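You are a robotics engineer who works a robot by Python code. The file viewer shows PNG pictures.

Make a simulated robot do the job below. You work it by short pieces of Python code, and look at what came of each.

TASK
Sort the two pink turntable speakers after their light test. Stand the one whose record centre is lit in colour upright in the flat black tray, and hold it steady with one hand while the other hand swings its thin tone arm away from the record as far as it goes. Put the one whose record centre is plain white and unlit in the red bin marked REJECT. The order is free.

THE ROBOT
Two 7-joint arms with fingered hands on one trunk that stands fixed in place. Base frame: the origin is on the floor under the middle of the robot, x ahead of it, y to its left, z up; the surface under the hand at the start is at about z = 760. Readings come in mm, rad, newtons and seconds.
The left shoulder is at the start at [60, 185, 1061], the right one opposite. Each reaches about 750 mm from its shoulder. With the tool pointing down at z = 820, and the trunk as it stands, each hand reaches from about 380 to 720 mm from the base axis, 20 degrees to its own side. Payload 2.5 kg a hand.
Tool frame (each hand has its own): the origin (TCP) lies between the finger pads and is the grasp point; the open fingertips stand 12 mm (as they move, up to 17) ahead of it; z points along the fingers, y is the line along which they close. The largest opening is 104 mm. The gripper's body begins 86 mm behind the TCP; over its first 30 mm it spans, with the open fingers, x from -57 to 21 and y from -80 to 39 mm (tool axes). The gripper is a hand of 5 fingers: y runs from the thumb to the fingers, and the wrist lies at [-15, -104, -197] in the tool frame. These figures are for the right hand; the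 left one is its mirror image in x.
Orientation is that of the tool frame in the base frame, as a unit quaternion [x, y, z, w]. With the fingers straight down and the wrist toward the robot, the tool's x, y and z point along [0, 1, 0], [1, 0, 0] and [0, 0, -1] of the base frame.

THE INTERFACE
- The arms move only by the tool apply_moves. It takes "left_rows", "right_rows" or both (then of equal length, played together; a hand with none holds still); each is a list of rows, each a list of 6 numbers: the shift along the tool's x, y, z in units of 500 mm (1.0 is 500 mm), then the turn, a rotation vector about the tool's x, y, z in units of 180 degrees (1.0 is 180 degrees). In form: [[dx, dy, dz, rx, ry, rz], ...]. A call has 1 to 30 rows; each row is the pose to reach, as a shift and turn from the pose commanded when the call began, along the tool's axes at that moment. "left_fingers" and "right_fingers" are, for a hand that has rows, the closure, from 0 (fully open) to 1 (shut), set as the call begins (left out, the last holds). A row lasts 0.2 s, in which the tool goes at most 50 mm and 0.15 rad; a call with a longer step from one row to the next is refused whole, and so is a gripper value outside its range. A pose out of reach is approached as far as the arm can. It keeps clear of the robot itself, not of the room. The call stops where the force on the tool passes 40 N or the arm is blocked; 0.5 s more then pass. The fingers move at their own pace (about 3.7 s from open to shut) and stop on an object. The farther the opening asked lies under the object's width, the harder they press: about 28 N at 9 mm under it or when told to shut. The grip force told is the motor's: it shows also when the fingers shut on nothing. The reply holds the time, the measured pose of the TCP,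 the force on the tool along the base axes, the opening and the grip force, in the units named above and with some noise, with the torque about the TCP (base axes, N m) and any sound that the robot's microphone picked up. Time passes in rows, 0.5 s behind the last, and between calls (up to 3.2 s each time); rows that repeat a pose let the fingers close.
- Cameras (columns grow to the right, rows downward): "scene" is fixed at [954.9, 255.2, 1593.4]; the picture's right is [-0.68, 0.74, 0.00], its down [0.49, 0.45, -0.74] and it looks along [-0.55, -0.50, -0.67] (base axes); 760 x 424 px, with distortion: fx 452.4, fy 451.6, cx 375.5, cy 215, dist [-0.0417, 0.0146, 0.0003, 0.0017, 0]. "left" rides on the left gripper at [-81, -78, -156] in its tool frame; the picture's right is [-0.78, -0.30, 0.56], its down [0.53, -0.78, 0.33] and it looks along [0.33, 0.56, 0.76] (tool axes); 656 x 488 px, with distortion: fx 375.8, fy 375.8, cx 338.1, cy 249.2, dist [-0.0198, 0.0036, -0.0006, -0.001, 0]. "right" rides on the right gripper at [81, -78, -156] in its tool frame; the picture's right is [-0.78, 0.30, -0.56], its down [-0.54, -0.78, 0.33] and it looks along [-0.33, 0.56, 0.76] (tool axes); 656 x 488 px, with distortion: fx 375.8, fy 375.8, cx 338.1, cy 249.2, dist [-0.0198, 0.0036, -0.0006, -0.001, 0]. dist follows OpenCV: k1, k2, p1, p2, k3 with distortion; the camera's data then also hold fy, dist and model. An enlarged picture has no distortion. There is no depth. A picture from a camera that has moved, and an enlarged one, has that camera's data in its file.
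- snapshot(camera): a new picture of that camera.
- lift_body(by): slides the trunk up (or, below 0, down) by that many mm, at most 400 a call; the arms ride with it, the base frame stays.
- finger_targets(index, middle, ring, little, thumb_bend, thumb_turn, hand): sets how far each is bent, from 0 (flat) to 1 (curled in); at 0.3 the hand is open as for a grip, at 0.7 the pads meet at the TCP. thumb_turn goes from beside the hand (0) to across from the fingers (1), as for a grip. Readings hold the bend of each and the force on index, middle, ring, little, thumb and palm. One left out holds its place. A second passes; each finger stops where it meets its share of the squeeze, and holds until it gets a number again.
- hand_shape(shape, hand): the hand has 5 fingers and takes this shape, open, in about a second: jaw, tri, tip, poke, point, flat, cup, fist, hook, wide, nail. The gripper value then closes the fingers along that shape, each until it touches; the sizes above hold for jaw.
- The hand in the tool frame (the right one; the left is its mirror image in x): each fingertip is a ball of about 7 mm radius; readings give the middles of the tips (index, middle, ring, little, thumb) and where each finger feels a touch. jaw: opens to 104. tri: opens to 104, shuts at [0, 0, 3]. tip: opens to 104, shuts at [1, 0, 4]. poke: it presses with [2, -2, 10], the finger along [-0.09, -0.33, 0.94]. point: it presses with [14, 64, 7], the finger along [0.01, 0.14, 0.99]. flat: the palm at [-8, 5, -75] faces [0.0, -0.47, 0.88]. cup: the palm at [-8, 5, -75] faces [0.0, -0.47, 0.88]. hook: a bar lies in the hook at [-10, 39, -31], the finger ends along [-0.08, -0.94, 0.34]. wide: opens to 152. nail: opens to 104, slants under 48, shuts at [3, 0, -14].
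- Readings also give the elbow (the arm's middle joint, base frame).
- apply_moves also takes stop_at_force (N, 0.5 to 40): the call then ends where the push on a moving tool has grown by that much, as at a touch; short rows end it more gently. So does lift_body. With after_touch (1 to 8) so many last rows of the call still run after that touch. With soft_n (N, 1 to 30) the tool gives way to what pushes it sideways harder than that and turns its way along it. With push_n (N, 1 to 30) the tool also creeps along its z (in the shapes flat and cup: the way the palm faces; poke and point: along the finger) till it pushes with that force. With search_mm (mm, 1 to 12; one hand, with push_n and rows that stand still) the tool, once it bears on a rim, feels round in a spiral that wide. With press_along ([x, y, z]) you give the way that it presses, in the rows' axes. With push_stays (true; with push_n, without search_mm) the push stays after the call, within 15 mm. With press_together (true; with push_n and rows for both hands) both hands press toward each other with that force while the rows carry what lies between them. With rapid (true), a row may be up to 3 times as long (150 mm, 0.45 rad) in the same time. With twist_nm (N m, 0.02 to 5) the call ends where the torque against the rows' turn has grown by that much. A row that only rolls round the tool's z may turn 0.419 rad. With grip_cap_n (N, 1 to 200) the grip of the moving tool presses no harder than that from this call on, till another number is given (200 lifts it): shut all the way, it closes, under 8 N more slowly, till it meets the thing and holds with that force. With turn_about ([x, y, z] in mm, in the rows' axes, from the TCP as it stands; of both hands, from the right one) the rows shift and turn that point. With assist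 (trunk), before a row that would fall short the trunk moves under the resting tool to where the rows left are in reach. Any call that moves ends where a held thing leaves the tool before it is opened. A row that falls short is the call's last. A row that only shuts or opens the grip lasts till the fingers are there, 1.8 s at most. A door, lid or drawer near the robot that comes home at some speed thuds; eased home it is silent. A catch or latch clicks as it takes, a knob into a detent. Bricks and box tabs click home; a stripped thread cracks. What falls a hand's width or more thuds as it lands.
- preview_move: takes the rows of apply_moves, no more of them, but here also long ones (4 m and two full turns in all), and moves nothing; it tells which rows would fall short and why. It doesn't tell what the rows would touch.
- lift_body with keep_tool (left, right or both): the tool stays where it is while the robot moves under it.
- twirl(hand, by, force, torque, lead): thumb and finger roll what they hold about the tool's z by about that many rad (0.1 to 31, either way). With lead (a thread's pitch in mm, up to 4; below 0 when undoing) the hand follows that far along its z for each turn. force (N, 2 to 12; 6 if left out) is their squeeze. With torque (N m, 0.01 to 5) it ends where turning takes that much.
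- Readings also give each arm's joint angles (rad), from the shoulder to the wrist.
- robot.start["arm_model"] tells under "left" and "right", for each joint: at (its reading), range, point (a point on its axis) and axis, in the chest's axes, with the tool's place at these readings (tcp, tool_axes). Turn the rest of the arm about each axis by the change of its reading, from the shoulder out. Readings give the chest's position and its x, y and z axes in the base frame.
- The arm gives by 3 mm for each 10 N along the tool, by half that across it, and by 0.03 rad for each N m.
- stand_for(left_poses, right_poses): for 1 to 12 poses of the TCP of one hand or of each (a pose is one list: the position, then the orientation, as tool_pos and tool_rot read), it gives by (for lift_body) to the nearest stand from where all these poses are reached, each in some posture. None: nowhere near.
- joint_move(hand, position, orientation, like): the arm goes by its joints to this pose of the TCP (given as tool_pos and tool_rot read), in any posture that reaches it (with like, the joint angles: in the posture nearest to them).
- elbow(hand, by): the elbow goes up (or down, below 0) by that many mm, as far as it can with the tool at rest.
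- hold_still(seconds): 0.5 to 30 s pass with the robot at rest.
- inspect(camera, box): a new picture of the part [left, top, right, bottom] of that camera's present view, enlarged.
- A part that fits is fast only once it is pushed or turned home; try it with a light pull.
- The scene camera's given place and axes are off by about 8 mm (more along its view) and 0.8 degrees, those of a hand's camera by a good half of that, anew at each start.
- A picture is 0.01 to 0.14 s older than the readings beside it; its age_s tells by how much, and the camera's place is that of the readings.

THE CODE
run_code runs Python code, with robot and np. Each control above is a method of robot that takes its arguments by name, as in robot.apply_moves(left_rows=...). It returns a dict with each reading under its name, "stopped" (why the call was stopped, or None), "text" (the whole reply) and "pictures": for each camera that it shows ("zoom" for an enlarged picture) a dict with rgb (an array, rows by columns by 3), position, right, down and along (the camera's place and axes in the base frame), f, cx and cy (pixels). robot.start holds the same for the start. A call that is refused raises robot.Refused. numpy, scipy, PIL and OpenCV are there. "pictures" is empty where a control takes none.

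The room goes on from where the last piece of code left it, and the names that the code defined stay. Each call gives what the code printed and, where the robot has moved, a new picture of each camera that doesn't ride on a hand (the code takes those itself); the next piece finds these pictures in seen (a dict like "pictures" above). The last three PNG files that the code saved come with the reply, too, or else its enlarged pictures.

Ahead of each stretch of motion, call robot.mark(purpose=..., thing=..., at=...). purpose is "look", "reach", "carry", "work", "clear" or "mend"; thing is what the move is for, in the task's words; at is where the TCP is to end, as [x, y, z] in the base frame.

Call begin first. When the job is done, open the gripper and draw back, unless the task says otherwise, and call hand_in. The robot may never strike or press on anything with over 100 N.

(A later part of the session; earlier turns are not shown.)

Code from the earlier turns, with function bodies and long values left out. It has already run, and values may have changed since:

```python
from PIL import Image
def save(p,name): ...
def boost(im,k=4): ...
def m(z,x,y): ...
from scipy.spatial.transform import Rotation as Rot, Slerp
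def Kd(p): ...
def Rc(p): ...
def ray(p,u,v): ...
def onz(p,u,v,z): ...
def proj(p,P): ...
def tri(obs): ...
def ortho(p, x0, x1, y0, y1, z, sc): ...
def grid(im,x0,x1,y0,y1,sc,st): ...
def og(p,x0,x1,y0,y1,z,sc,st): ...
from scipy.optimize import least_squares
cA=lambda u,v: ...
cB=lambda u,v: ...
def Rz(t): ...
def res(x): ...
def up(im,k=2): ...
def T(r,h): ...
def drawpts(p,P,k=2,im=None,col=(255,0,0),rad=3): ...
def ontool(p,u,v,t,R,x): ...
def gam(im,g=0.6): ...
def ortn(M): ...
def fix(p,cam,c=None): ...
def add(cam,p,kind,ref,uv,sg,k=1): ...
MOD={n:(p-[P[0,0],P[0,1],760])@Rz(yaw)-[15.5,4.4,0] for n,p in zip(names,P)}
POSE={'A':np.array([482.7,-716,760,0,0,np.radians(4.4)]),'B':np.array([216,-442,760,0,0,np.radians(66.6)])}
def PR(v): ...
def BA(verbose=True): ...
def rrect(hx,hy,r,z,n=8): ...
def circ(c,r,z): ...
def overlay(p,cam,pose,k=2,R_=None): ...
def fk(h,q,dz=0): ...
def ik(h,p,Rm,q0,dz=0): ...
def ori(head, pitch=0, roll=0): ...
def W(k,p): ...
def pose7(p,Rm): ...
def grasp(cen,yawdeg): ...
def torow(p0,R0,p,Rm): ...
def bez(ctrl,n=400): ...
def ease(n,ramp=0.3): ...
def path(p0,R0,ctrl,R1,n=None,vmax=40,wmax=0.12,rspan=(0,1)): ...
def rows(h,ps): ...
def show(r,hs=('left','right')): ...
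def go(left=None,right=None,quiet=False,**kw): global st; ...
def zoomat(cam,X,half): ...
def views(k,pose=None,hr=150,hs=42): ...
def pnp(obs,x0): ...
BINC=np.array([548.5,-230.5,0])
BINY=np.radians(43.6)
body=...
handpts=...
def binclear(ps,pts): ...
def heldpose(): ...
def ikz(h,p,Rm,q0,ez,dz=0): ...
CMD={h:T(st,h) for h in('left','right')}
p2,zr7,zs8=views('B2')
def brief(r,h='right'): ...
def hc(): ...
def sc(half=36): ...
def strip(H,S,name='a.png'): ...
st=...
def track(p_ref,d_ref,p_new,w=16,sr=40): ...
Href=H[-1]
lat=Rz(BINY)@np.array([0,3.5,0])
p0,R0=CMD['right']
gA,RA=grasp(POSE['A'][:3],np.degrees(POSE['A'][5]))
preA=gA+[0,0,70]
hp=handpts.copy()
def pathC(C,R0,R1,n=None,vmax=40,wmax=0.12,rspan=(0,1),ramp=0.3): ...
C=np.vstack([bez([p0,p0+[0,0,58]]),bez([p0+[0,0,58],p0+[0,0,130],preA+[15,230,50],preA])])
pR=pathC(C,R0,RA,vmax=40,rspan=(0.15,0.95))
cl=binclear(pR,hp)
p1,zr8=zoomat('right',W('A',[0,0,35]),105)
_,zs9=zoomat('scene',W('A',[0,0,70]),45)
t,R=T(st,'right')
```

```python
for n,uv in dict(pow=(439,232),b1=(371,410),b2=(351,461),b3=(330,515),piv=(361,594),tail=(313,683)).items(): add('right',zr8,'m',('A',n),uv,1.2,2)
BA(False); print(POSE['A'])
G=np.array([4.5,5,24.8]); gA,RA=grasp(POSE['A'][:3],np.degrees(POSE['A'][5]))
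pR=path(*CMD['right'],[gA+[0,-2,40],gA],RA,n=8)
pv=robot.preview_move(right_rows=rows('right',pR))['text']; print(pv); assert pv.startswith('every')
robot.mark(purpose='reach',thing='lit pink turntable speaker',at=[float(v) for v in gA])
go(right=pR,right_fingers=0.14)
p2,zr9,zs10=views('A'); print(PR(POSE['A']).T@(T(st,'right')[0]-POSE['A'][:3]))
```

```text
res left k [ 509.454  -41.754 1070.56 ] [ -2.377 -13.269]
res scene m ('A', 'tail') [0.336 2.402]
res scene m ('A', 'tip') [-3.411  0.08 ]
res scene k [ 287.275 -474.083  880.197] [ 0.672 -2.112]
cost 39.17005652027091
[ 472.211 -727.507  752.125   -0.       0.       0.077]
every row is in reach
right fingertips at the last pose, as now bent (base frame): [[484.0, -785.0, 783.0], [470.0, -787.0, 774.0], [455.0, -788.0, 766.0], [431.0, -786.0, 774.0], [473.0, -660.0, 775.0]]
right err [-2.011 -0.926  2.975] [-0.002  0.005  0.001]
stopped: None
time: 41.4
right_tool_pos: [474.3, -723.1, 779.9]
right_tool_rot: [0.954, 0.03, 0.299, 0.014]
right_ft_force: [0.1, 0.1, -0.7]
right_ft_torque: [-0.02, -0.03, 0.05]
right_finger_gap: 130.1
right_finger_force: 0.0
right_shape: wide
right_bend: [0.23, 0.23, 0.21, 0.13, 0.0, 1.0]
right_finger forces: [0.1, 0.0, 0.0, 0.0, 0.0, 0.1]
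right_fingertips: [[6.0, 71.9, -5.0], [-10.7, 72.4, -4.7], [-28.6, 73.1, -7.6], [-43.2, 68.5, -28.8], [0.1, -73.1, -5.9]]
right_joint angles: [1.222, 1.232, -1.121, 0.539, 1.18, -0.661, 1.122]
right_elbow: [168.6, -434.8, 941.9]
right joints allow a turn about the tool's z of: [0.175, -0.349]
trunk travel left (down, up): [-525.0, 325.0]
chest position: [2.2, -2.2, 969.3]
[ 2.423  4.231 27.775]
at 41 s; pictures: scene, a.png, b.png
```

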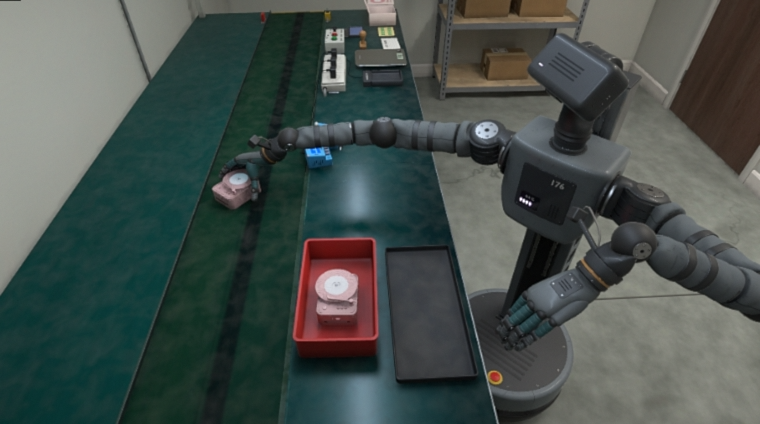

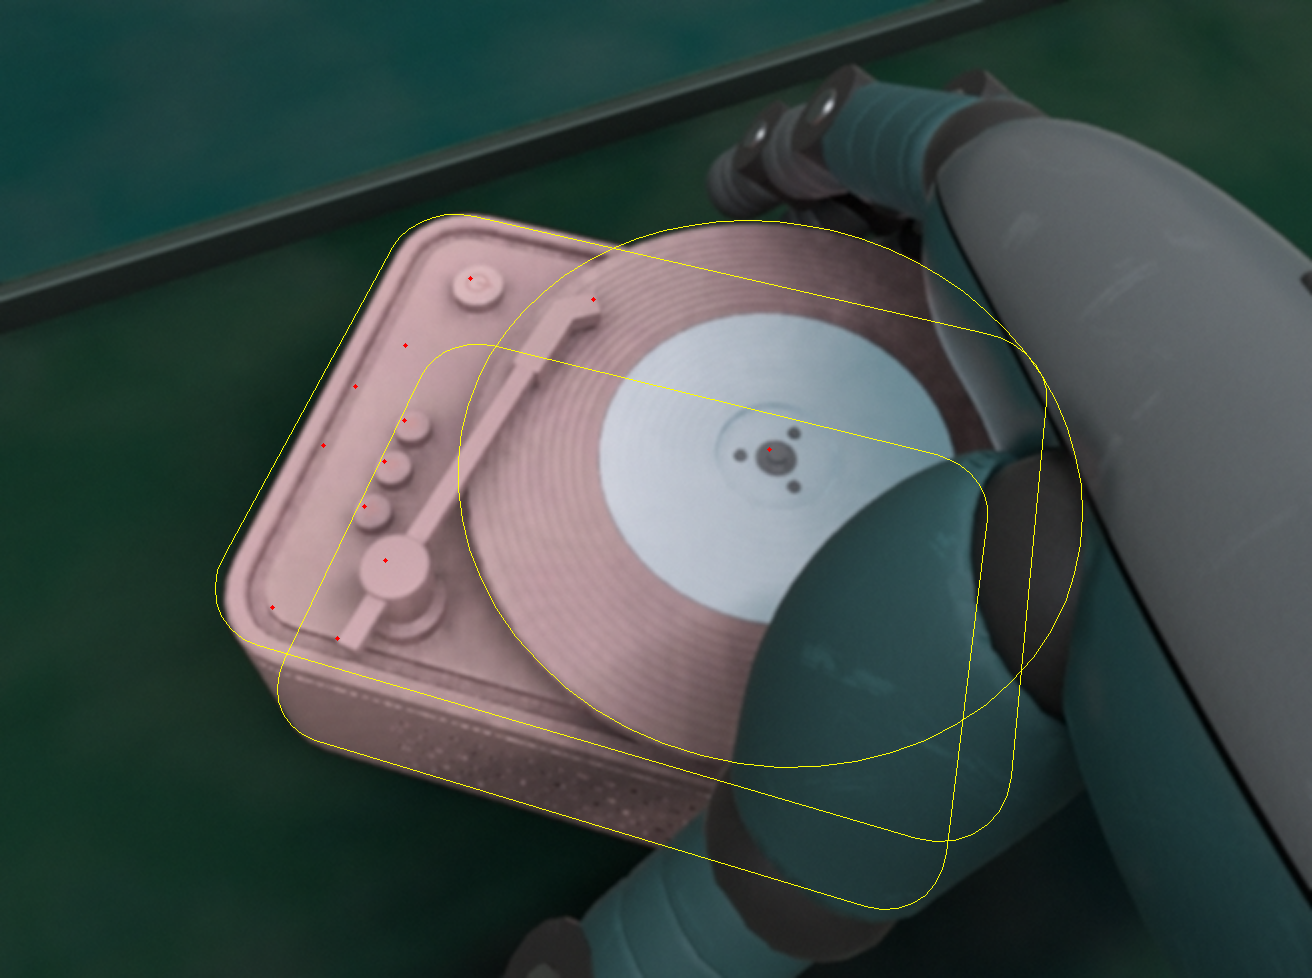

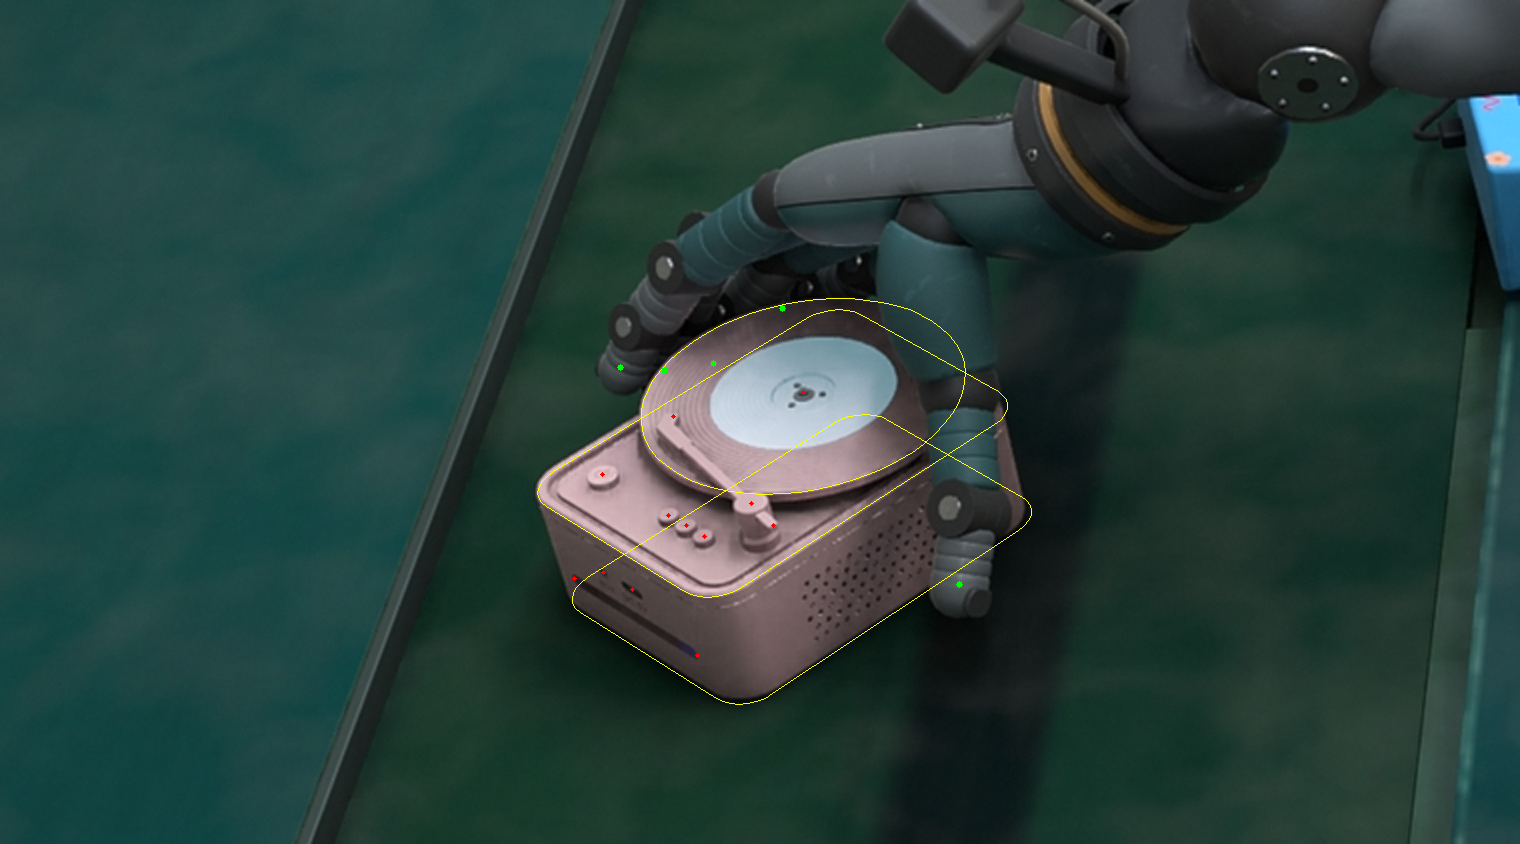

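```python
def pnp4(obs,x0):
    qs=[(fix(p,cam),d,k) for cam,p,d,k in obs]
    mk=lambda y:np.r_[y[:3],0,0,y[3]]
    def f(y):
        x=mk(y); return np.concatenate([(proj(q,np.array([MOD[n] for n in d])@PR(x).T+x[:3])-((np.array(list(d.values()))+.5)/k-.5)).ravel() for q,d,k in qs])
    s_=least_squares(f,np.r_[x0[:3],x0[5]]); return mk(s_.x),np.sqrt((s_.fun**2).mean())
x,e=pnp4([('right',zr7,dict(hub=(767,445),pow=(467,277),b1=(404,416),b2=(385,456),b3=(365,500),piv=(389,552)),2)],POSE['B2']); print(x,e,PR(x).T@(np.array([322.0,-430.4,785.1])-x[:3]))
x,e=pnp4([('right',zr9,dict(hub=(777,454),pow=(478,283),b1=(413,425),b2=(393,466),b3=(373,510),piv=(395,566)),2)],POSE['A']); print(x,e,PR(x).T@(T(st,'right')[0]-x[:3]))
```

```text
[ 330.647 -437.408  759.388    0.       0.       1.39 ] 0.17410617561103697 [ 5.341  9.765 25.712]
[ 470.913 -727.611  751.289    0.       0.       0.078] 0.14103918130418863 [ 3.728  4.234 28.611]
at 41 s; pictures: none, as the robot has not moved
```

```python
p0,R0=CMD['right']; d=np.array([1.5,0.5,-3.5])
robot.mark(purpose='reach',thing='lit pink turntable speaker',at=[float(v) for v in p0+d])
go(right=[(p0+d,R0)]*6,right_fingers=0.66,quiet=True); brief(st); H=[Href,hc()];S=[sc(),sc(28)]
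strip(H,S)
```

```text
right err [2.3 2.4 0.1] [-0.004 -0.003 -0.001]
t 43.2 None pos [478.1, -720.2, 776.5] F [-0.22, -0.04, 1.91] M [-0.3, 0.11, 0.05] gap 95.7 grip 28.6 ff [14.0, 12.3, 5.0, 1.4, 33.4, 0.0]
   tips [[7.9, 58.2, 2.1], [-12.2, 49.6, 4.2], [-27.9, 49.2, -0.6], [-42.7, 59.1, -19.6], [0.6, -46.7, 4.6]] 
   touch [[5.9, 51.0, -20.7], [-12.7, 45.0, 4.7], [-27.3, 43.9, -0.6], [-40.4, 42.3, -38.0], [0.8, -38.6, -26.8]] []
at 43 s; pictures: scene, a.png
```

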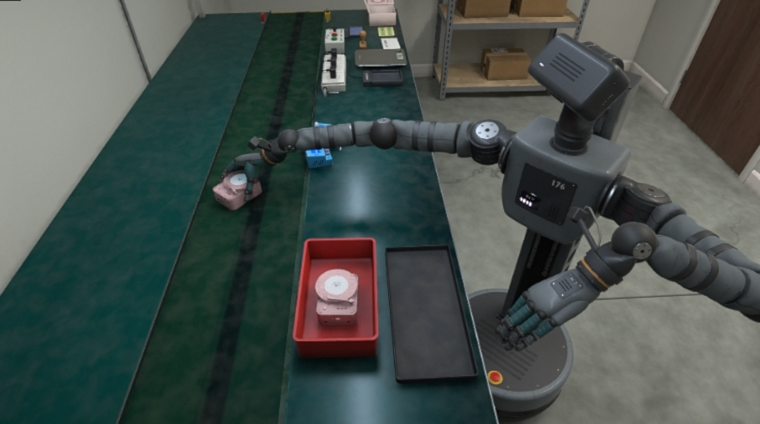

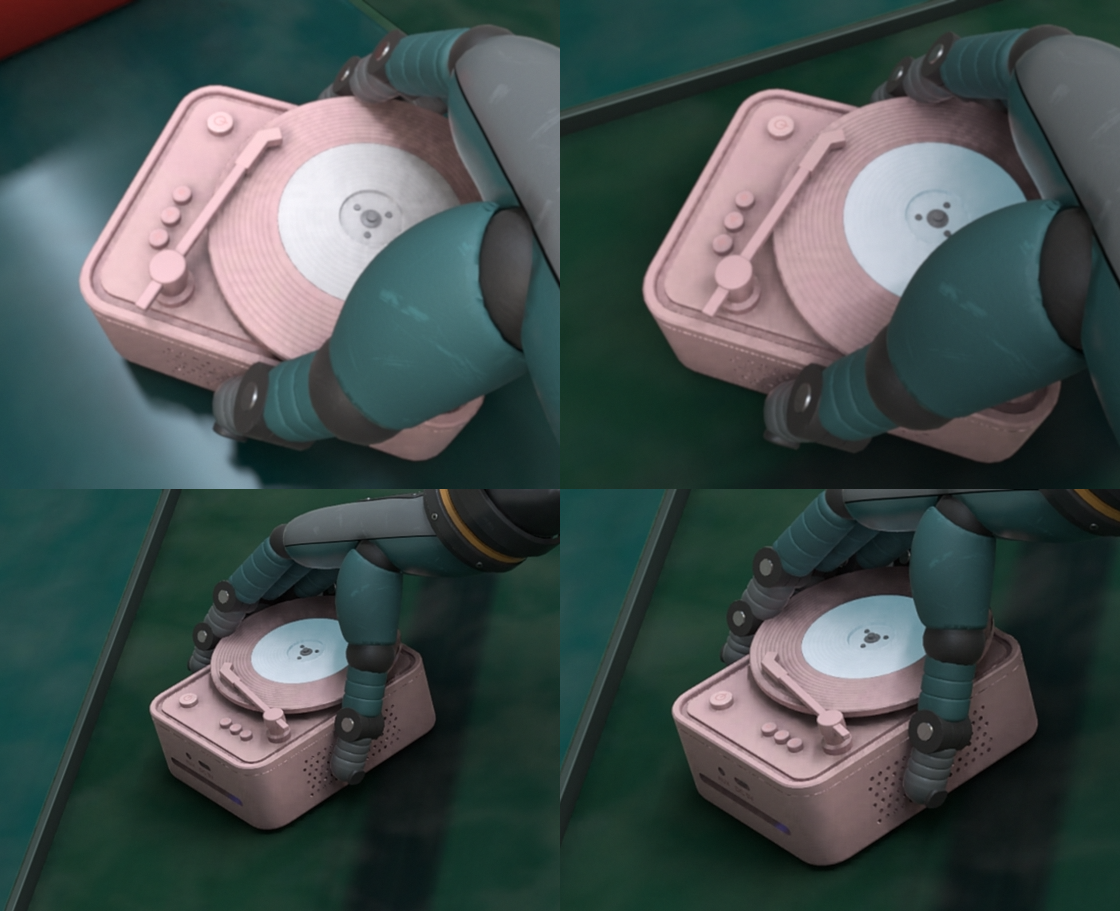

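```python
TRC=np.array([429,-80.5,0])
robot.mark(purpose='carry',thing='lit speaker to the flat black tray',at=[429.,-80.,790.])
p0,R0=CMD['right']
go(right=[(p0+[-z*.2,z*.3,z],R0) for z in(2,5,9,11,12,12)],quiet=True); brief(st); H=[H[-1],hc()];S=[S[-1],sc(28)]
strip(H,S)
```

```text
right err [-0.4 -0.5 -1.7] [ 0.005  0.001 -0.003]
t 44.6 None pos [475.3, -717.1, 786.8] F [0.5, 0.3, -2.5] M [0.01, -0.01, -0.05] gap 87.8 grip 27.6 ff [13.1, 13.3, 5.2, 3.9, 33.9, 0.0]
   tips [[7.3, 57.5, 1.6], [-12.7, 48.7, 4.7], [-27.6, 49.1, 1.2], [-43.8, 56.9, -18.3], [0.6, -46.7, 4.6]] 
   touch [[5.2, 51.0, -19.1], [-11.9, 43.9, 4.1], [-28.1, 43.8, -0.2], [-42.8, 41.4, -37.1], [1.2, -37.8, -26.7]] []
at 45 s; pictures: scene, a.png
```

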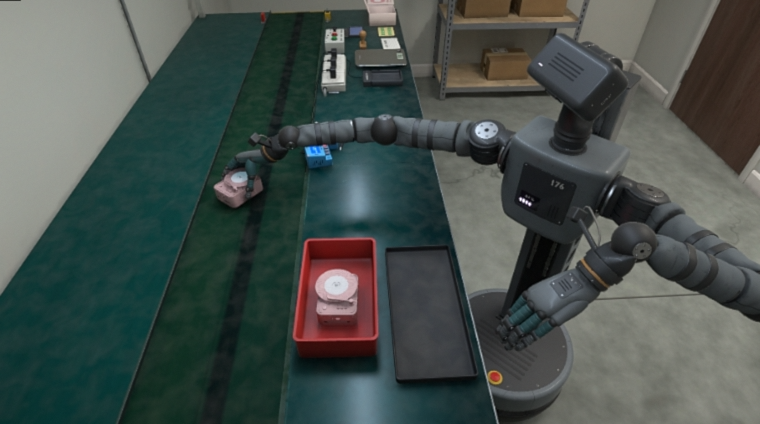

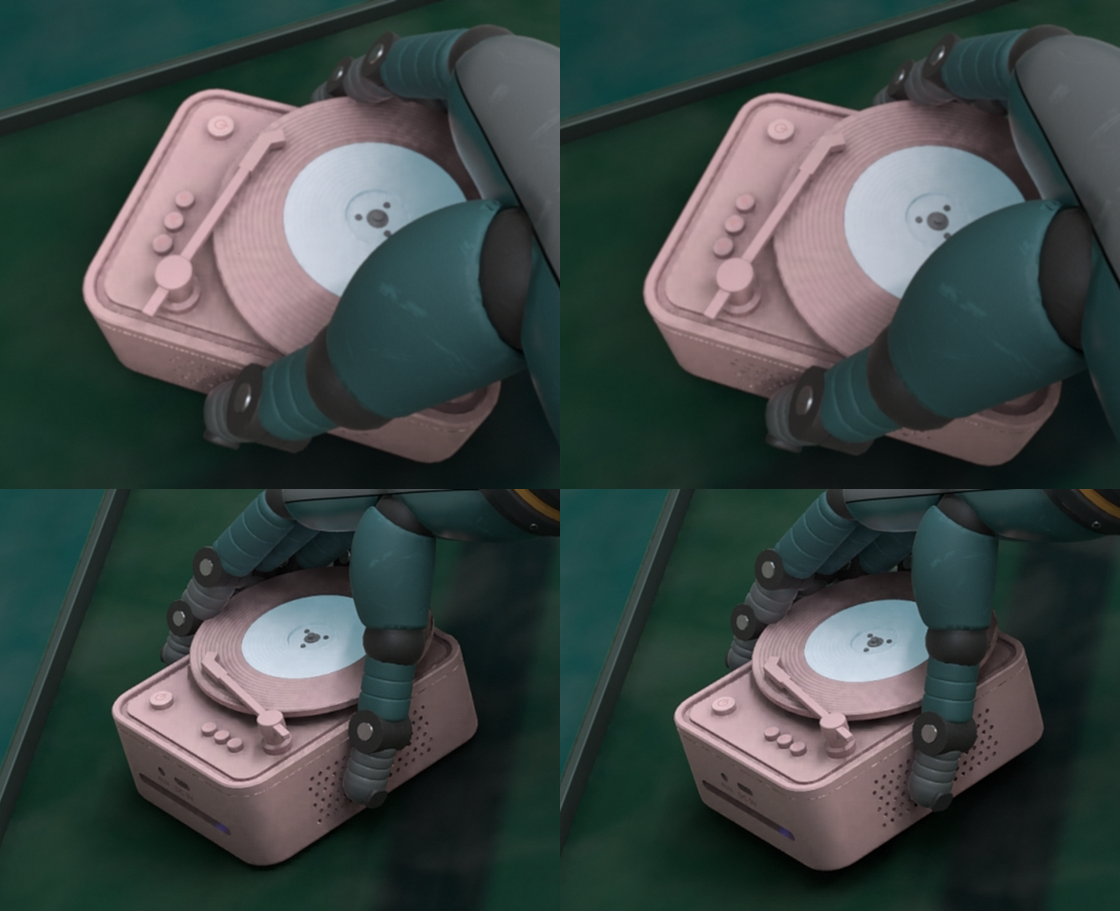

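```python
HA=H[-1]; KA=dict(hub=(939-560+50,218),pow=(781-560+50,128),b1=(746-560+50,201),b2=(735-560+50,223),b3=(723-560+50,246),piv=(735-560+50,275))
pA,e=pnp([('right',HA,KA,1),('scene',S[-1],dict(hub=(875-560+100,640-489),pow=(723-560+100,702-489),piv=(834-560+100,721-489),aux=(723-560+100,776-489)),1)],POSE['A'])
t,R=T(st,'right'); print(pA,np.degrees(pA[3:]),e,'TCP local',PR(pA).T@(t-pA[:3]))
inh=(R.T@(pA[:3]-t),R.T@PR(pA)); allp=np.vstack([body@inh[1].T+inh[0],handpts])
PSI=np.radians(135); cT=np.array([420,-89.5,763.])
p0,R0=CMD['right']
Rtray=Rz(PSI)@inh[1].T; print('tilt fix',np.degrees(Rot.from_matrix(Rtray@(Rz(PSI-pA[5])@R).T).as_rotvec()))
Rtray=Slerp([0,1],Rot.from_matrix([Rtray,Rz(PSI-pA[5])@R]))(0.4).as_matrix()
ttray=cT-Rtray@inh[0]; print(ttray)
mid=np.array([325,-410,826.]); Rmid=Rz(np.radians(68)-pA[5])@R0
s1=pathC(bez([p0,p0+[-5,8,42],p0+[-60,90,42],mid+[30,-90,0],mid]),R0,Rmid,vmax=24,wmax=0.08,rspan=(0.05,1),ramp=0.22)
pe=ttray+[0,0,10]
s2=pathC(bez([mid,mid+[-45,130,0],pe+[-100,-100,34],pe+[0,0,36],pe]),Rmid,Rtray,vmax=24,wmax=0.08,rspan=(0,0.9),ramp=0.22)
print(len(s1),len(s2),binclear(s1+s2,allp)); print(np.array([p for p,_ in s1+s2]).round().T)
q=np.array(st['right_joint angles'])
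for p_,R_ in (s1+s2)[::4]+[s2[-1]]:
    q,e=ikz('right',p_,R_,q,950,-92); print(p_.round(),q,round(e,1),fk('right',q,-92)[2][3].round())
print(robot.preview_move(right_rows=rows('right',(s1+s2)[::2]+[(ttray,Rtray)]))['text'])
RLp=ori(-40,-3); TIPL=np.array([-14,63,0.])
for loc in ([11,-6,55.5],[55,0,55.5],[68,25,55.5]):
    tp_=cT+Rz(PSI)@loc-RLp@TIPL; q,e=ik('left',tp_,RLp,np.array(st['left_joint angles']),-92); print(tp_,q,e,fk('left',q,-92)[2][3].round(),robot.preview_move(left_rows=[torow(*CMD['left'],tp_+[0,0,30],RLp),torow(*CMD['left'],tp_,RLp)])['text'][:100])
```

```text
[ 469.575 -718.426  761.524    0.031    0.       0.066] [1.756 0.017 3.802] 0.4158014151545538 TCP local [ 5.793  1.718 25.237]
tilt fix [ 1.254 -1.23   0.   ]
[414.906 -86.398 788.255]
20 22 [285, 281, 270, 257, 241, 223, 205, 190, 175, 163, 155, 148, 142, 131, 121, 112, 103, 96, 91, 90, 88, 84, 77, 68, 57, 49, 40, 28, 21, 14, 9, 5, 14, 23, 31, 33, 33, 32, 30, 27, 25, 24]
[[ 475.  472.  465.  455.  444.  434.  424.  414.  404.  395.  385.  376.  367.  359.  351.  343.  335.  330.  326.  325.  324.  321.  317.  313.  310.  308.
   308.  309.  312.  316.  322.  329.  337.  346.  357.  368.  379.  391.  403.  411.  415.  415.]
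 [-716. -711. -699. -683. -666. -647. -629. -610. -592. -573. -554. -535. -516. -497. -477. -458. -439. -424. -414. -410. -407. -398. -384. -367. -348. -328.
  -308. -288. -269. -250. -231. -212. -194. -177. -160. -144. -128. -113. -100.  -90.  -87.  -86.]
 [ 792.  801.  810.  817.  821.  824.  825.  826.  827.  827.  827.  827.  827.  827.  827.  826.  826.  826.  826.  826.  826.  826.  826.  826.  827.  827.
   827.  828.  828.  828.  829.  829.  829.  828.  827.  826.  824.  821.  816.  809.  801.  798.]]
[ 475. -716.  792.] [ 1.321  1.265 -1.282  0.606  1.199 -0.676  1.193] 0.0 [ 157. -436.  950.]
[ 444. -666.  821.] [ 2.579  1.589 -2.556  1.157  1.159 -0.757  1.328] 0.3 [  77. -455.  965.]
[ 404. -592.  827.] [ 1.865  1.846 -1.745  1.505  1.362 -0.787  0.977] 0.0 [   8. -450.  950.]
[ 367. -516.  827.] [ 1.752  2.016 -1.642  1.722  1.682 -0.792  0.599] 0.0 [ -37. -437.  950.]
[ 335. -439.  826.] [ 1.719  2.118 -1.619  1.891  1.935 -0.858  0.284] 0.0 [ -63. -426.  950.]
[ 324. -407.  826.] [ 1.706  2.171 -1.611  2.014  1.929 -0.849  0.306] 0.0 [ -75. -419.  950.]
[ 310. -348.  827.] [ 1.702  2.19  -1.612  2.152  1.997 -0.873  0.229] 0.0 [ -80. -416.  950.]
[ 312. -269.  828.] [ 1.742  2.032 -1.657  2.23   2.069 -0.909  0.142] 0.0 [ -41. -435.  950.]
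[ 337. -194.  829.] [ 2.175  1.705 -2.1    2.168  2.089 -0.922  0.106] 0.0 [  49. -455.  950.]
[ 379. -128.  824.] [ 1.331  1.248 -1.28   1.911  2.164 -0.984 -0.051] 0.0 [ 162. -435.  950.]
[415. -87. 801.] [ 1.434  1.036 -1.468  1.751  2.172 -0.905 -0.102] 0.0 [ 213. -407.  950.]
[415. -86. 798.] [ 1.436  1.035 -1.482  1.749  2.177 -0.895 -0.112] 0.0 [ 213. -407.  950.]
every row is in reach
right fingertips at the last pose, as now bent (base frame): [[452.0, -44.0, 792.0], [456.0, -60.0, 779.0], [468.0, -70.0, 772.0], [490.0, -82.0, 780.0], [380.0, -117.0, 779.0]]
[377.269 -26.314 821.797] [ 1.671  0.509 -1.454  2.099  1.258 -1.305  0.946] 0.005346164317707847 [303. 300. 996.] every row is in reach
left fingertips at the last pose, as now bent (base frame): [[417.0, -68.0, 81
[341.913   0.556 821.797] [ 1.677  0.622 -1.431  2.291  1.27  -1.339  1.022] 0.006331148811349259 [289. 327. 996.] every row is in reach
left fingertips at the last pose, as now bent (base frame): [[381.0, -41.0, 81
[315.043  -7.93  821.797] [ 1.695  0.574 -1.426  2.371  1.26  -1.384  1.147] 0.007869469708273241 [ 295.  315. 1001.] every row is in reach
left fingertips at the last pose, as now bent (base frame): [[354.0, -49.0, 81
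at 45 s; pictures: scene
```

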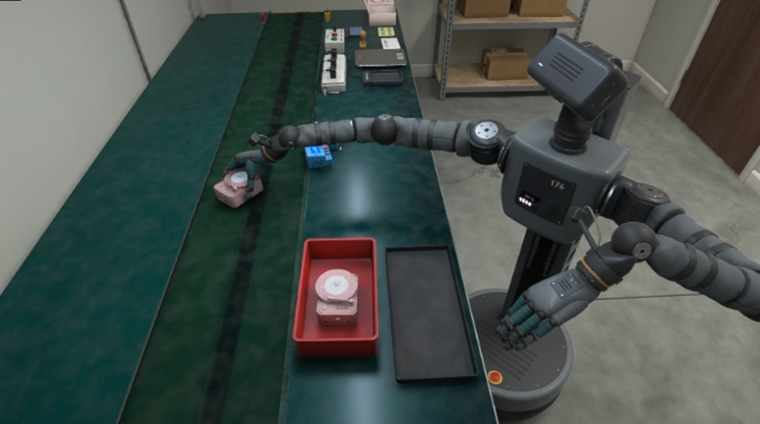

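```python
cT=np.array([432,-77.5,763.]); ttray=cT-Rtray@inh[0]; pe=ttray+[0,0,12]
mid=np.array([312,-410,828.])
s1=pathC(bez([p0,p0+[-5,8,42],p0+[-50,100,44],mid+[45,-80,0],mid]),R0,Rmid,vmax=24,wmax=0.08,rspan=(0.05,1),ramp=0.22)
mk2=lambda m,Rm:pathC(bez([m,m+[-75,135,0],pe+[-150,-85,34],pe+[0,0,36],pe]),Rm,Rtray,vmax=24,wmax=0.08,rspan=(0,0.9),ramp=0.22)
s2=mk2(mid,Rmid)
cl=binclear(s1+s2,allp); print(len(s1),len(s2),cl); print(np.array([p for p,_ in s2]).round().T); assert min(cl)>18
pv=robot.preview_move(right_rows=rows('right',(s1+s2)[::2]+[(ttray,Rtray)]))['text']; print(pv); assert pv.startswith('every')
robot.mark(purpose='carry',thing='lit speaker to the flat black tray',at=[float(v) for v in ttray])
go(right=s1,quiet=True); brief(st); print(st['right_joint angles'],st['right_elbow']); H=[HA,hc()];S=[S[-1],sc(36)]
strip(H,S)
```

```text
20 22 [285, 280, 269, 254, 238, 218, 200, 184, 169, 157, 149, 143, 139, 129, 121, 114, 108, 103, 100, 99, 98, 95, 90, 82, 75, 72, 60, 56, 49, 42, 34, 34, 41, 44, 45, 45, 44, 41, 36, 30, 26, 25]
[[ 310.  306.  299.  291.  285.  281.  279.  279.  282.  288.  295.  305.  317.  330.  344.  360.  376.  393.  408.  421.  426.  427.]
 [-407. -398. -383. -365. -344. -322. -300. -278. -256. -235. -215. -195. -176. -158. -142. -126. -111.  -98.  -86.  -78.  -75.  -74.]
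 [ 828.  828.  828.  828.  829.  829.  829.  830.  830.  830.  831.  831.  831.  830.  829.  828.  826.  823.  818.  811.  804.  800.]]
every row is in reach
right fingertips at the last pose, as now bent (base frame): [[464.0, -32.0, 792.0], [469.0, -48.0, 779.0], [480.0, -58.0, 772.0], [502.0, -70.0, 780.0], [392.0, -106.0, 779.0]]
right err [ 1.  -0.4 -2.6] [-0.     0.002 -0.002]
t 49.7 None pos [313.0, -410.4, 825.4] F [0.6, 0.7, -1.6] M [0.02, -0.01, -0.03] gap 86.0 grip 28.3 ff [11.6, 13.0, 6.1, 0.1, 29.2, 0.0]
   tips [[5.3, 56.2, 1.6], [-12.7, 48.7, 4.7], [-27.9, 48.1, 1.2], [-42.8, 58.2, -20.3], [-0.4, -47.7, 4.2]] 
   touch [[4.4, 50.8, -20.2], [-12.0, 43.8, 4.2], [-28.5, 43.0, 1.0], None, [0.2, -39.5, -26.3]] []
[1.485, 2.224, -1.522, 2.032, 2.091, -0.735, 0.182] [-86.3, -414.6, 983.2]
at 50 s; pictures: scene, a.png
```

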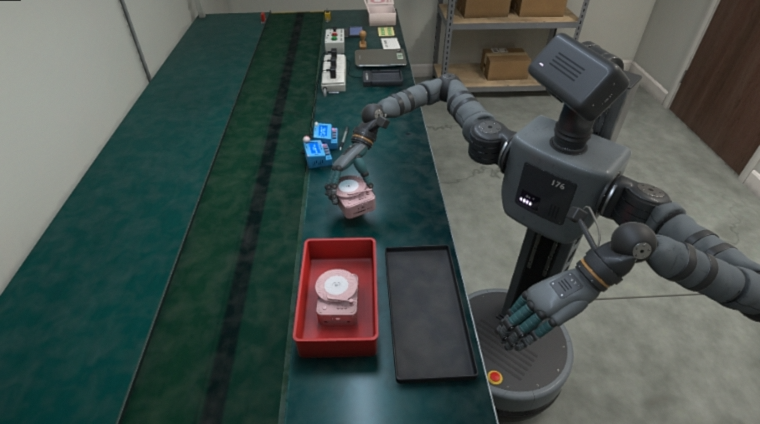

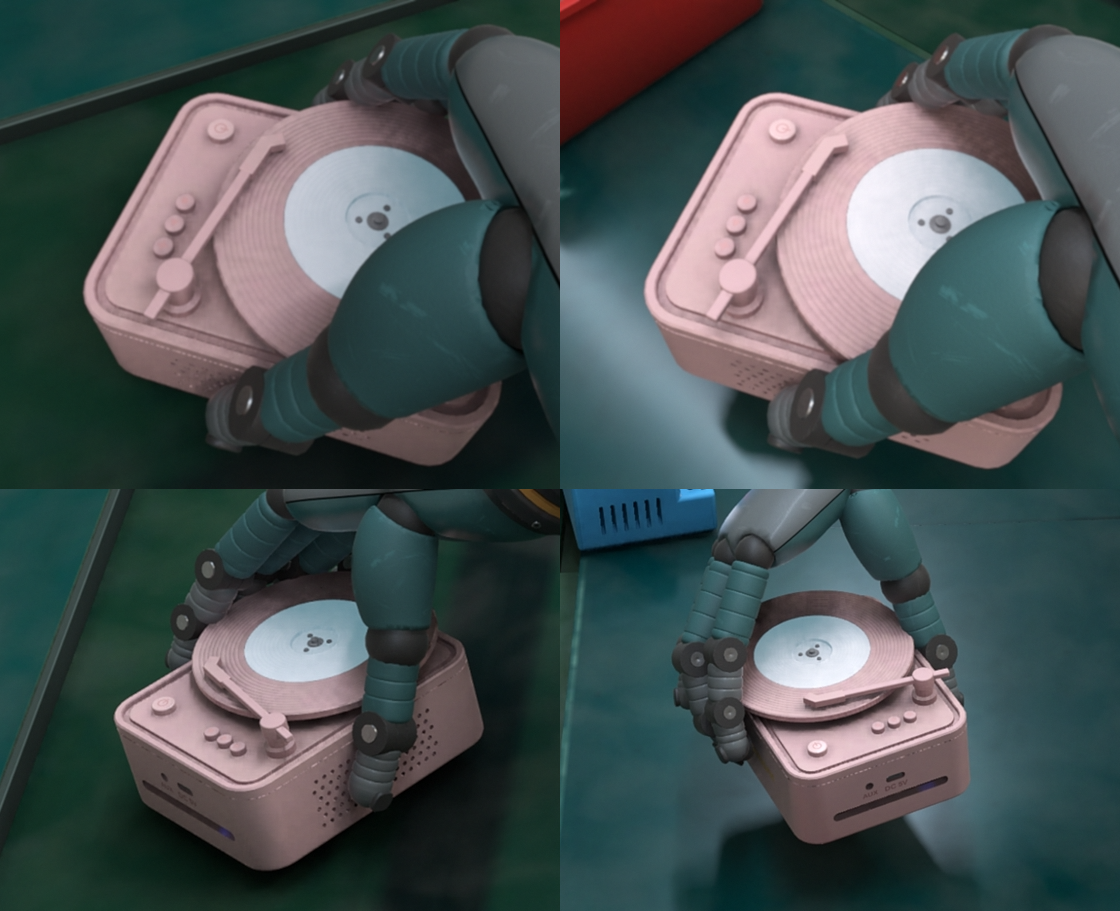

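```python
HA=H[-1]; KA=dict(hub=(941-560+50,221),pow=(782-560+50,128),b1=(747-560+50,201),b2=(736-560+50,223),b3=(725-560+50,246),piv=(737-560+50,276))
pA,e=pnp([('right',HA,KA,1),('scene',S[-1],dict(hub=(812-560+100,651-489),pow=(817-560+100,746-489),piv=(923-560+100,676-489),aux=(870-560+100,786-489),s1=(831-560+100,819-489),s2=(947-560+100,779-489)),1)],heldpose())
t,R=T(st,'right'); print(pA,np.degrees(pA[3:]),e,'TCP local',PR(pA).T@(t-pA[:3]))
inh=(R.T@(pA[:3]-t),R.T@PR(pA)); allp=np.vstack([body@inh[1].T+inh[0],handpts])
Rtray=Slerp([0,1],Rot.from_matrix([Rz(PSI)@inh[1].T,Rz(PSI-pA[5])@R]))(0.2).as_matrix()
ttray=cT-Rtray@inh[0]; pe=ttray+[0,0,13]
s2=mk2(*CMD['right']); cl=binclear(s2,allp); print(cl); assert min(cl)>15 and np.abs(np.degrees(pA[3:5])).max()<7
go(right=s2,quiet=True); brief(st); print(st['right_joint angles'],st['right_elbow'])
p3,zr10,zs11=views('A',heldpose(),hr=160,hs=52); print(heldpose())
_,zl1=zoomat('left',heldpose()[:3]+[0,0,30],90); Image.fromarray(overlay(zl1,'left',heldpose())).save('c.png')
```

```text
[ 311.269 -415.02   800.56     0.025   -0.015    1.184] [ 1.451 -0.858 67.821] 0.6291799563417955 TCP local [ 5.303  0.768 24.751]
[98, 95, 89, 81, 75, 72, 59, 54, 48, 41, 33, 33, 41, 45, 46, 46, 45, 42, 37, 31, 26, 25]
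right err [ 0.852 -1.042 -1.171] [-0.004 -0.002  0.   ]
t 55.1 None pos [428.7, -75.3, 799.6] F [-0.1, 0.3, -2.3] M [-0.02, 0.0, -0.03] gap 87.8 grip 28.0 ff [10.3, 13.5, 5.7, 0.0, 28.4, 0.0]
   tips [[5.3, 56.4, 1.6], [-12.4, 48.0, 4.7], [-27.9, 48.1, 1.2], [-42.8, 58.2, -20.3], [-0.3, -48.1, 3.9]] 
   touch [[4.7, 50.2, -18.9], [-12.1, 43.0, 4.9], [-27.5, 43.0, 0.7], None, [0.6, -39.6, -26.1]] []
[1.48, 0.988, -1.52, 1.724, 2.171, -0.874, -0.099] [223.2, -398.9, 956.7]
[432.909 -78.635 774.851   0.006   0.001   2.357]
at 55 s; pictures: scene, a.png, b.png, c.png
```

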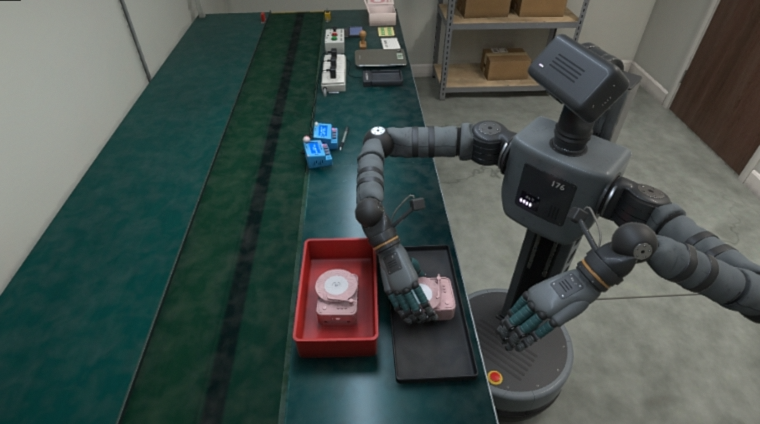

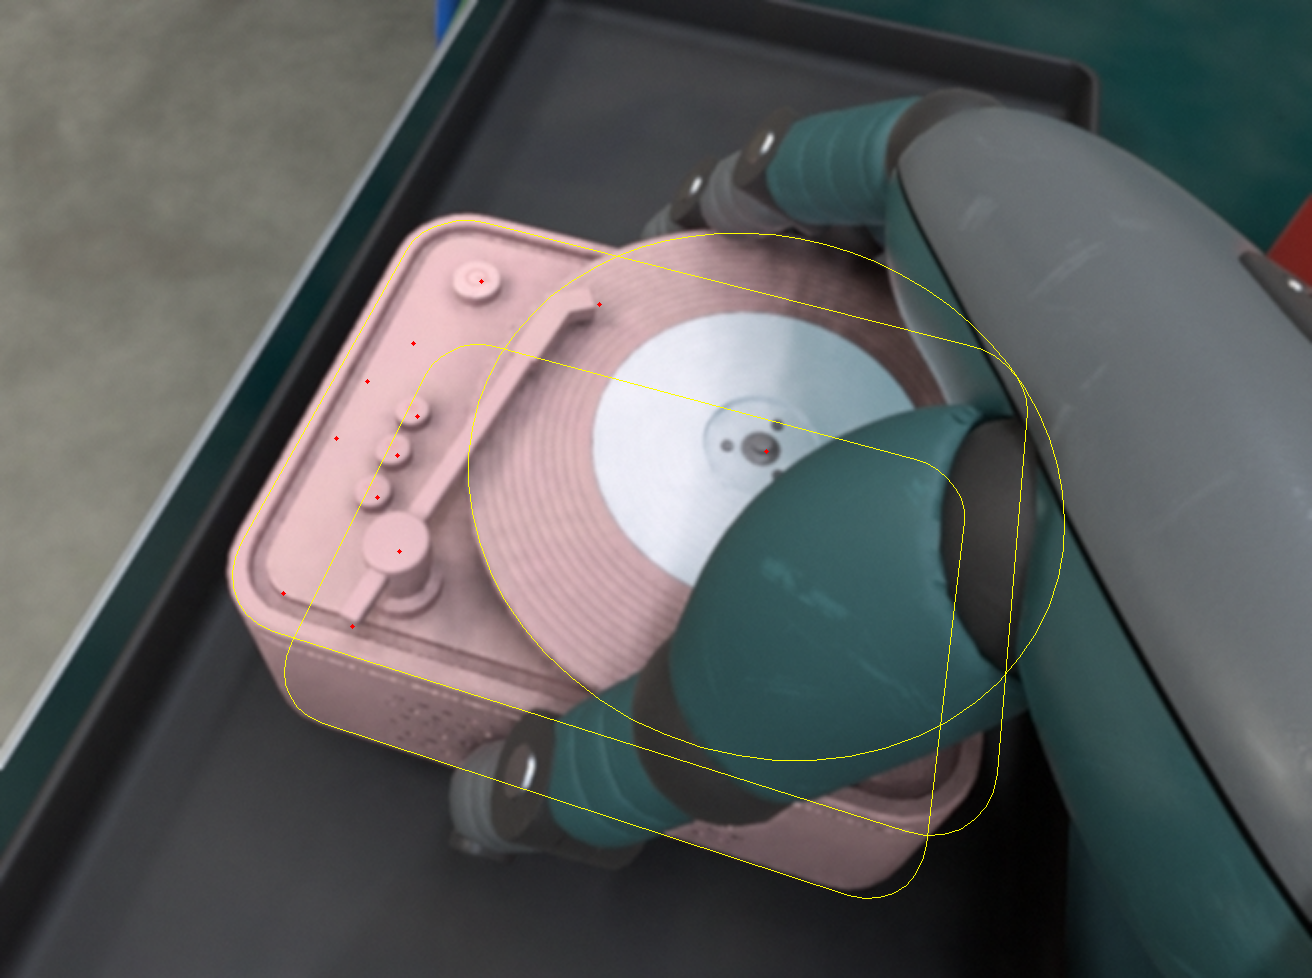

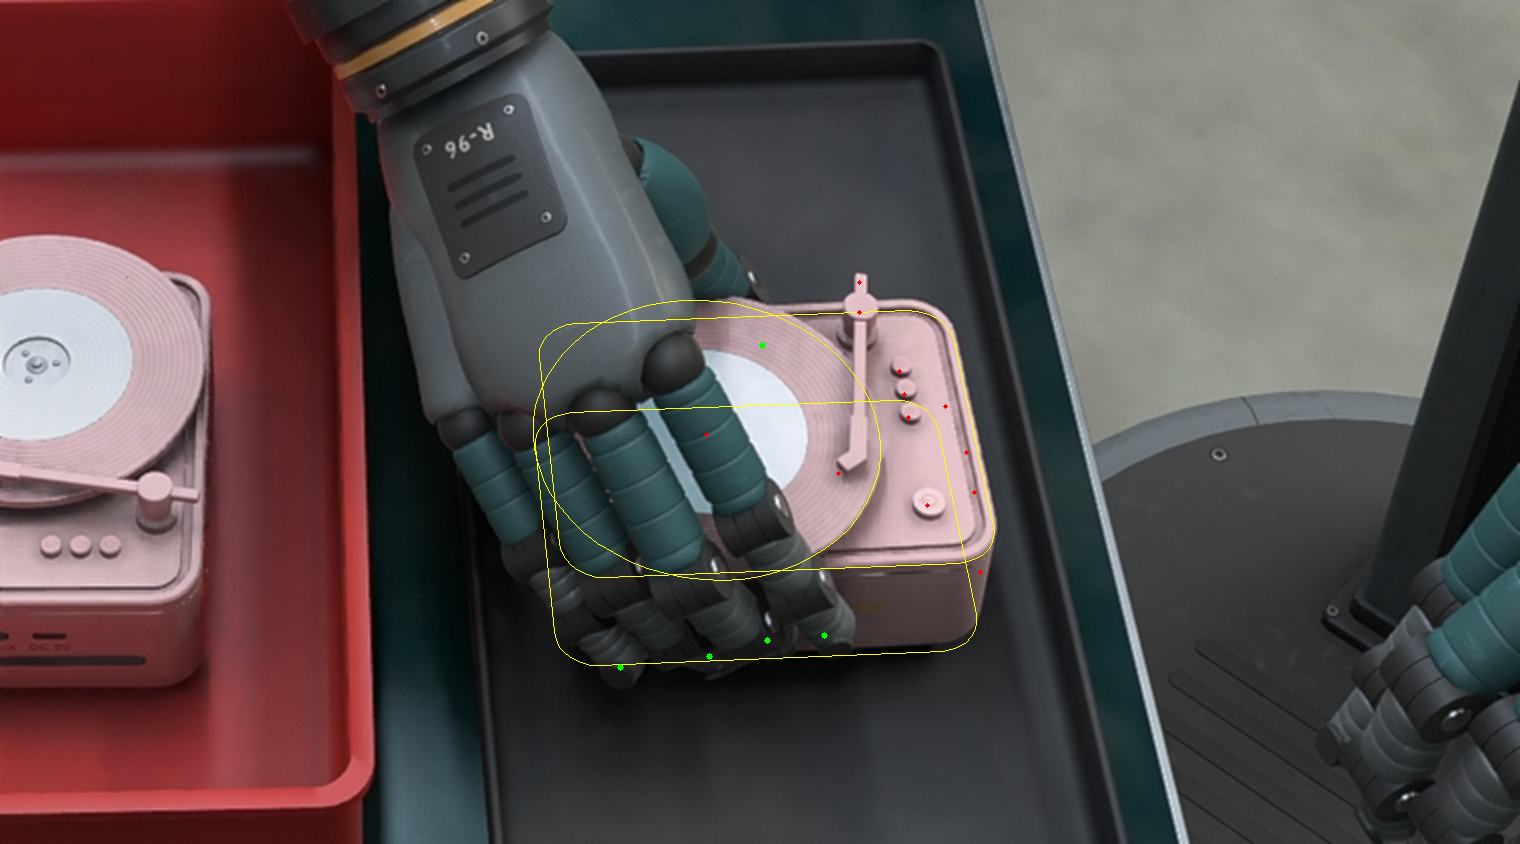

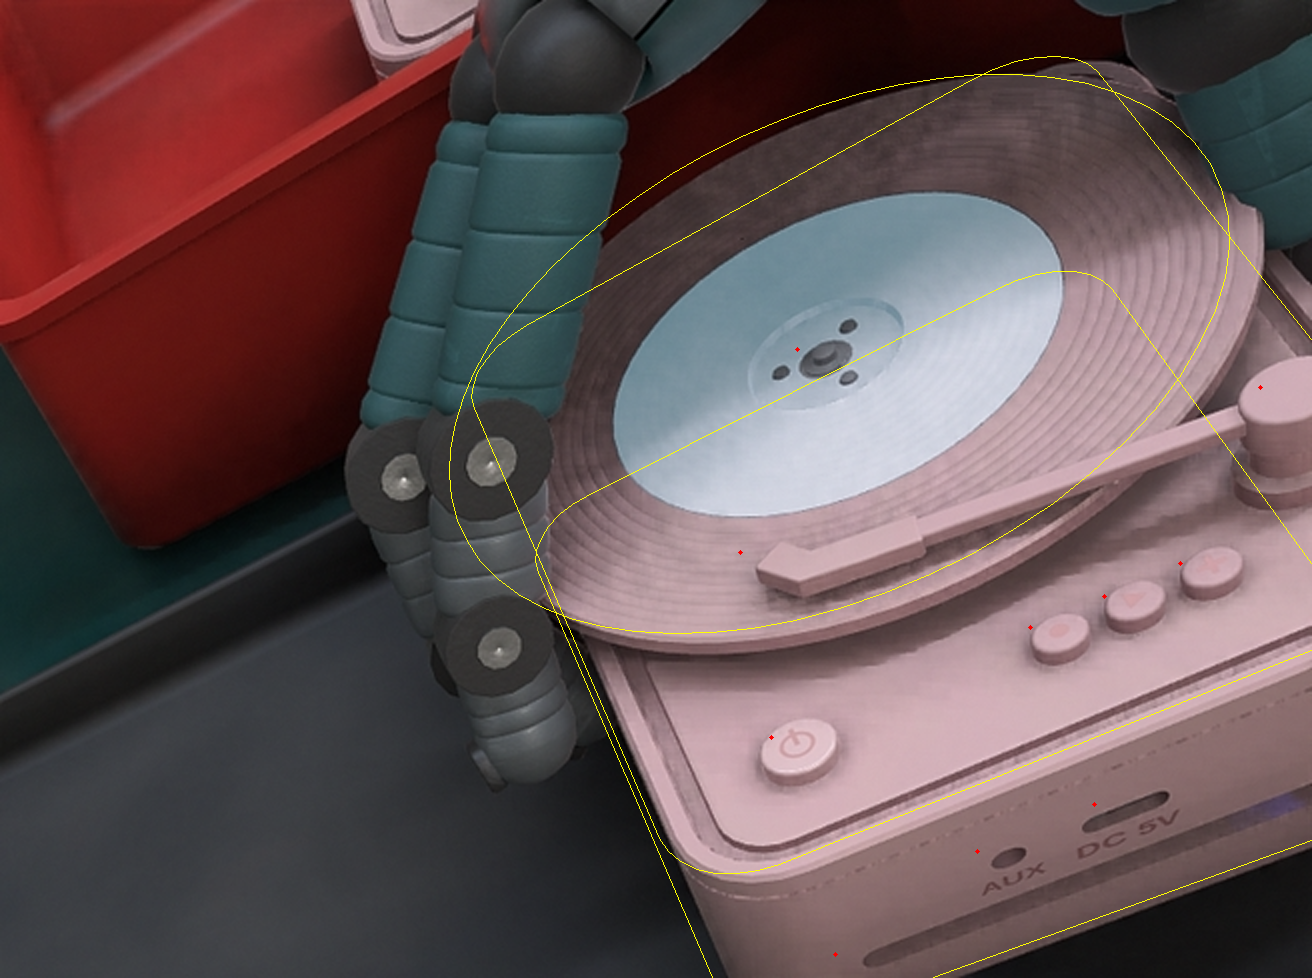

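```python
p0,R0=CMD['right']
go(right=[(p0+[0,0,-z],R0) for z in (3,6,8,9.5,11,12.5,14,15.5,17)],stop_at_force=4.5,quiet=True); brief(st)
p3,zr10,zs11=views('A',heldpose(),hr=130,hs=36); print(heldpose())
_,zl1=zoomat('left',heldpose()[:3]+[0,0,30],100); Image.fromarray(overlay(zl1,'left',heldpose())).save('c.png')
```

```text
right err [-2.248  0.058  6.529] [ 0.004 -0.008 -0.003]
t 57.3 stopped in row 8 (right hand): the force on the tool changed by as much as was asked; the commanded pose now lies on the row's line, as far along as the tool got pos [425.6, -74.2, 790.3] F [-0.3, -0.1, -1.1] M [0.03, -0.04, -0.01] gap 87.7 grip 27.5 ff [9.9, 14.0, 6.2, 0.0, 29.4, 0.1]
   tips [[5.3, 56.4, 1.6], [-12.4, 48.0, 4.7], [-27.9, 48.1, 1.2], [-42.8, 58.2, -20.3], [-0.3, -48.1, 3.9]] 
   touch [[5.3, 50.5, -19.4], [-11.4, 44.2, 4.2], [-27.9, 42.8, 0.8], None, [0.4, -38.5, -26.2]] []
[429.934 -77.346 765.548  -0.003  -0.001   2.354]
at 57 s; pictures: scene, a.png, b.png, c.png
```

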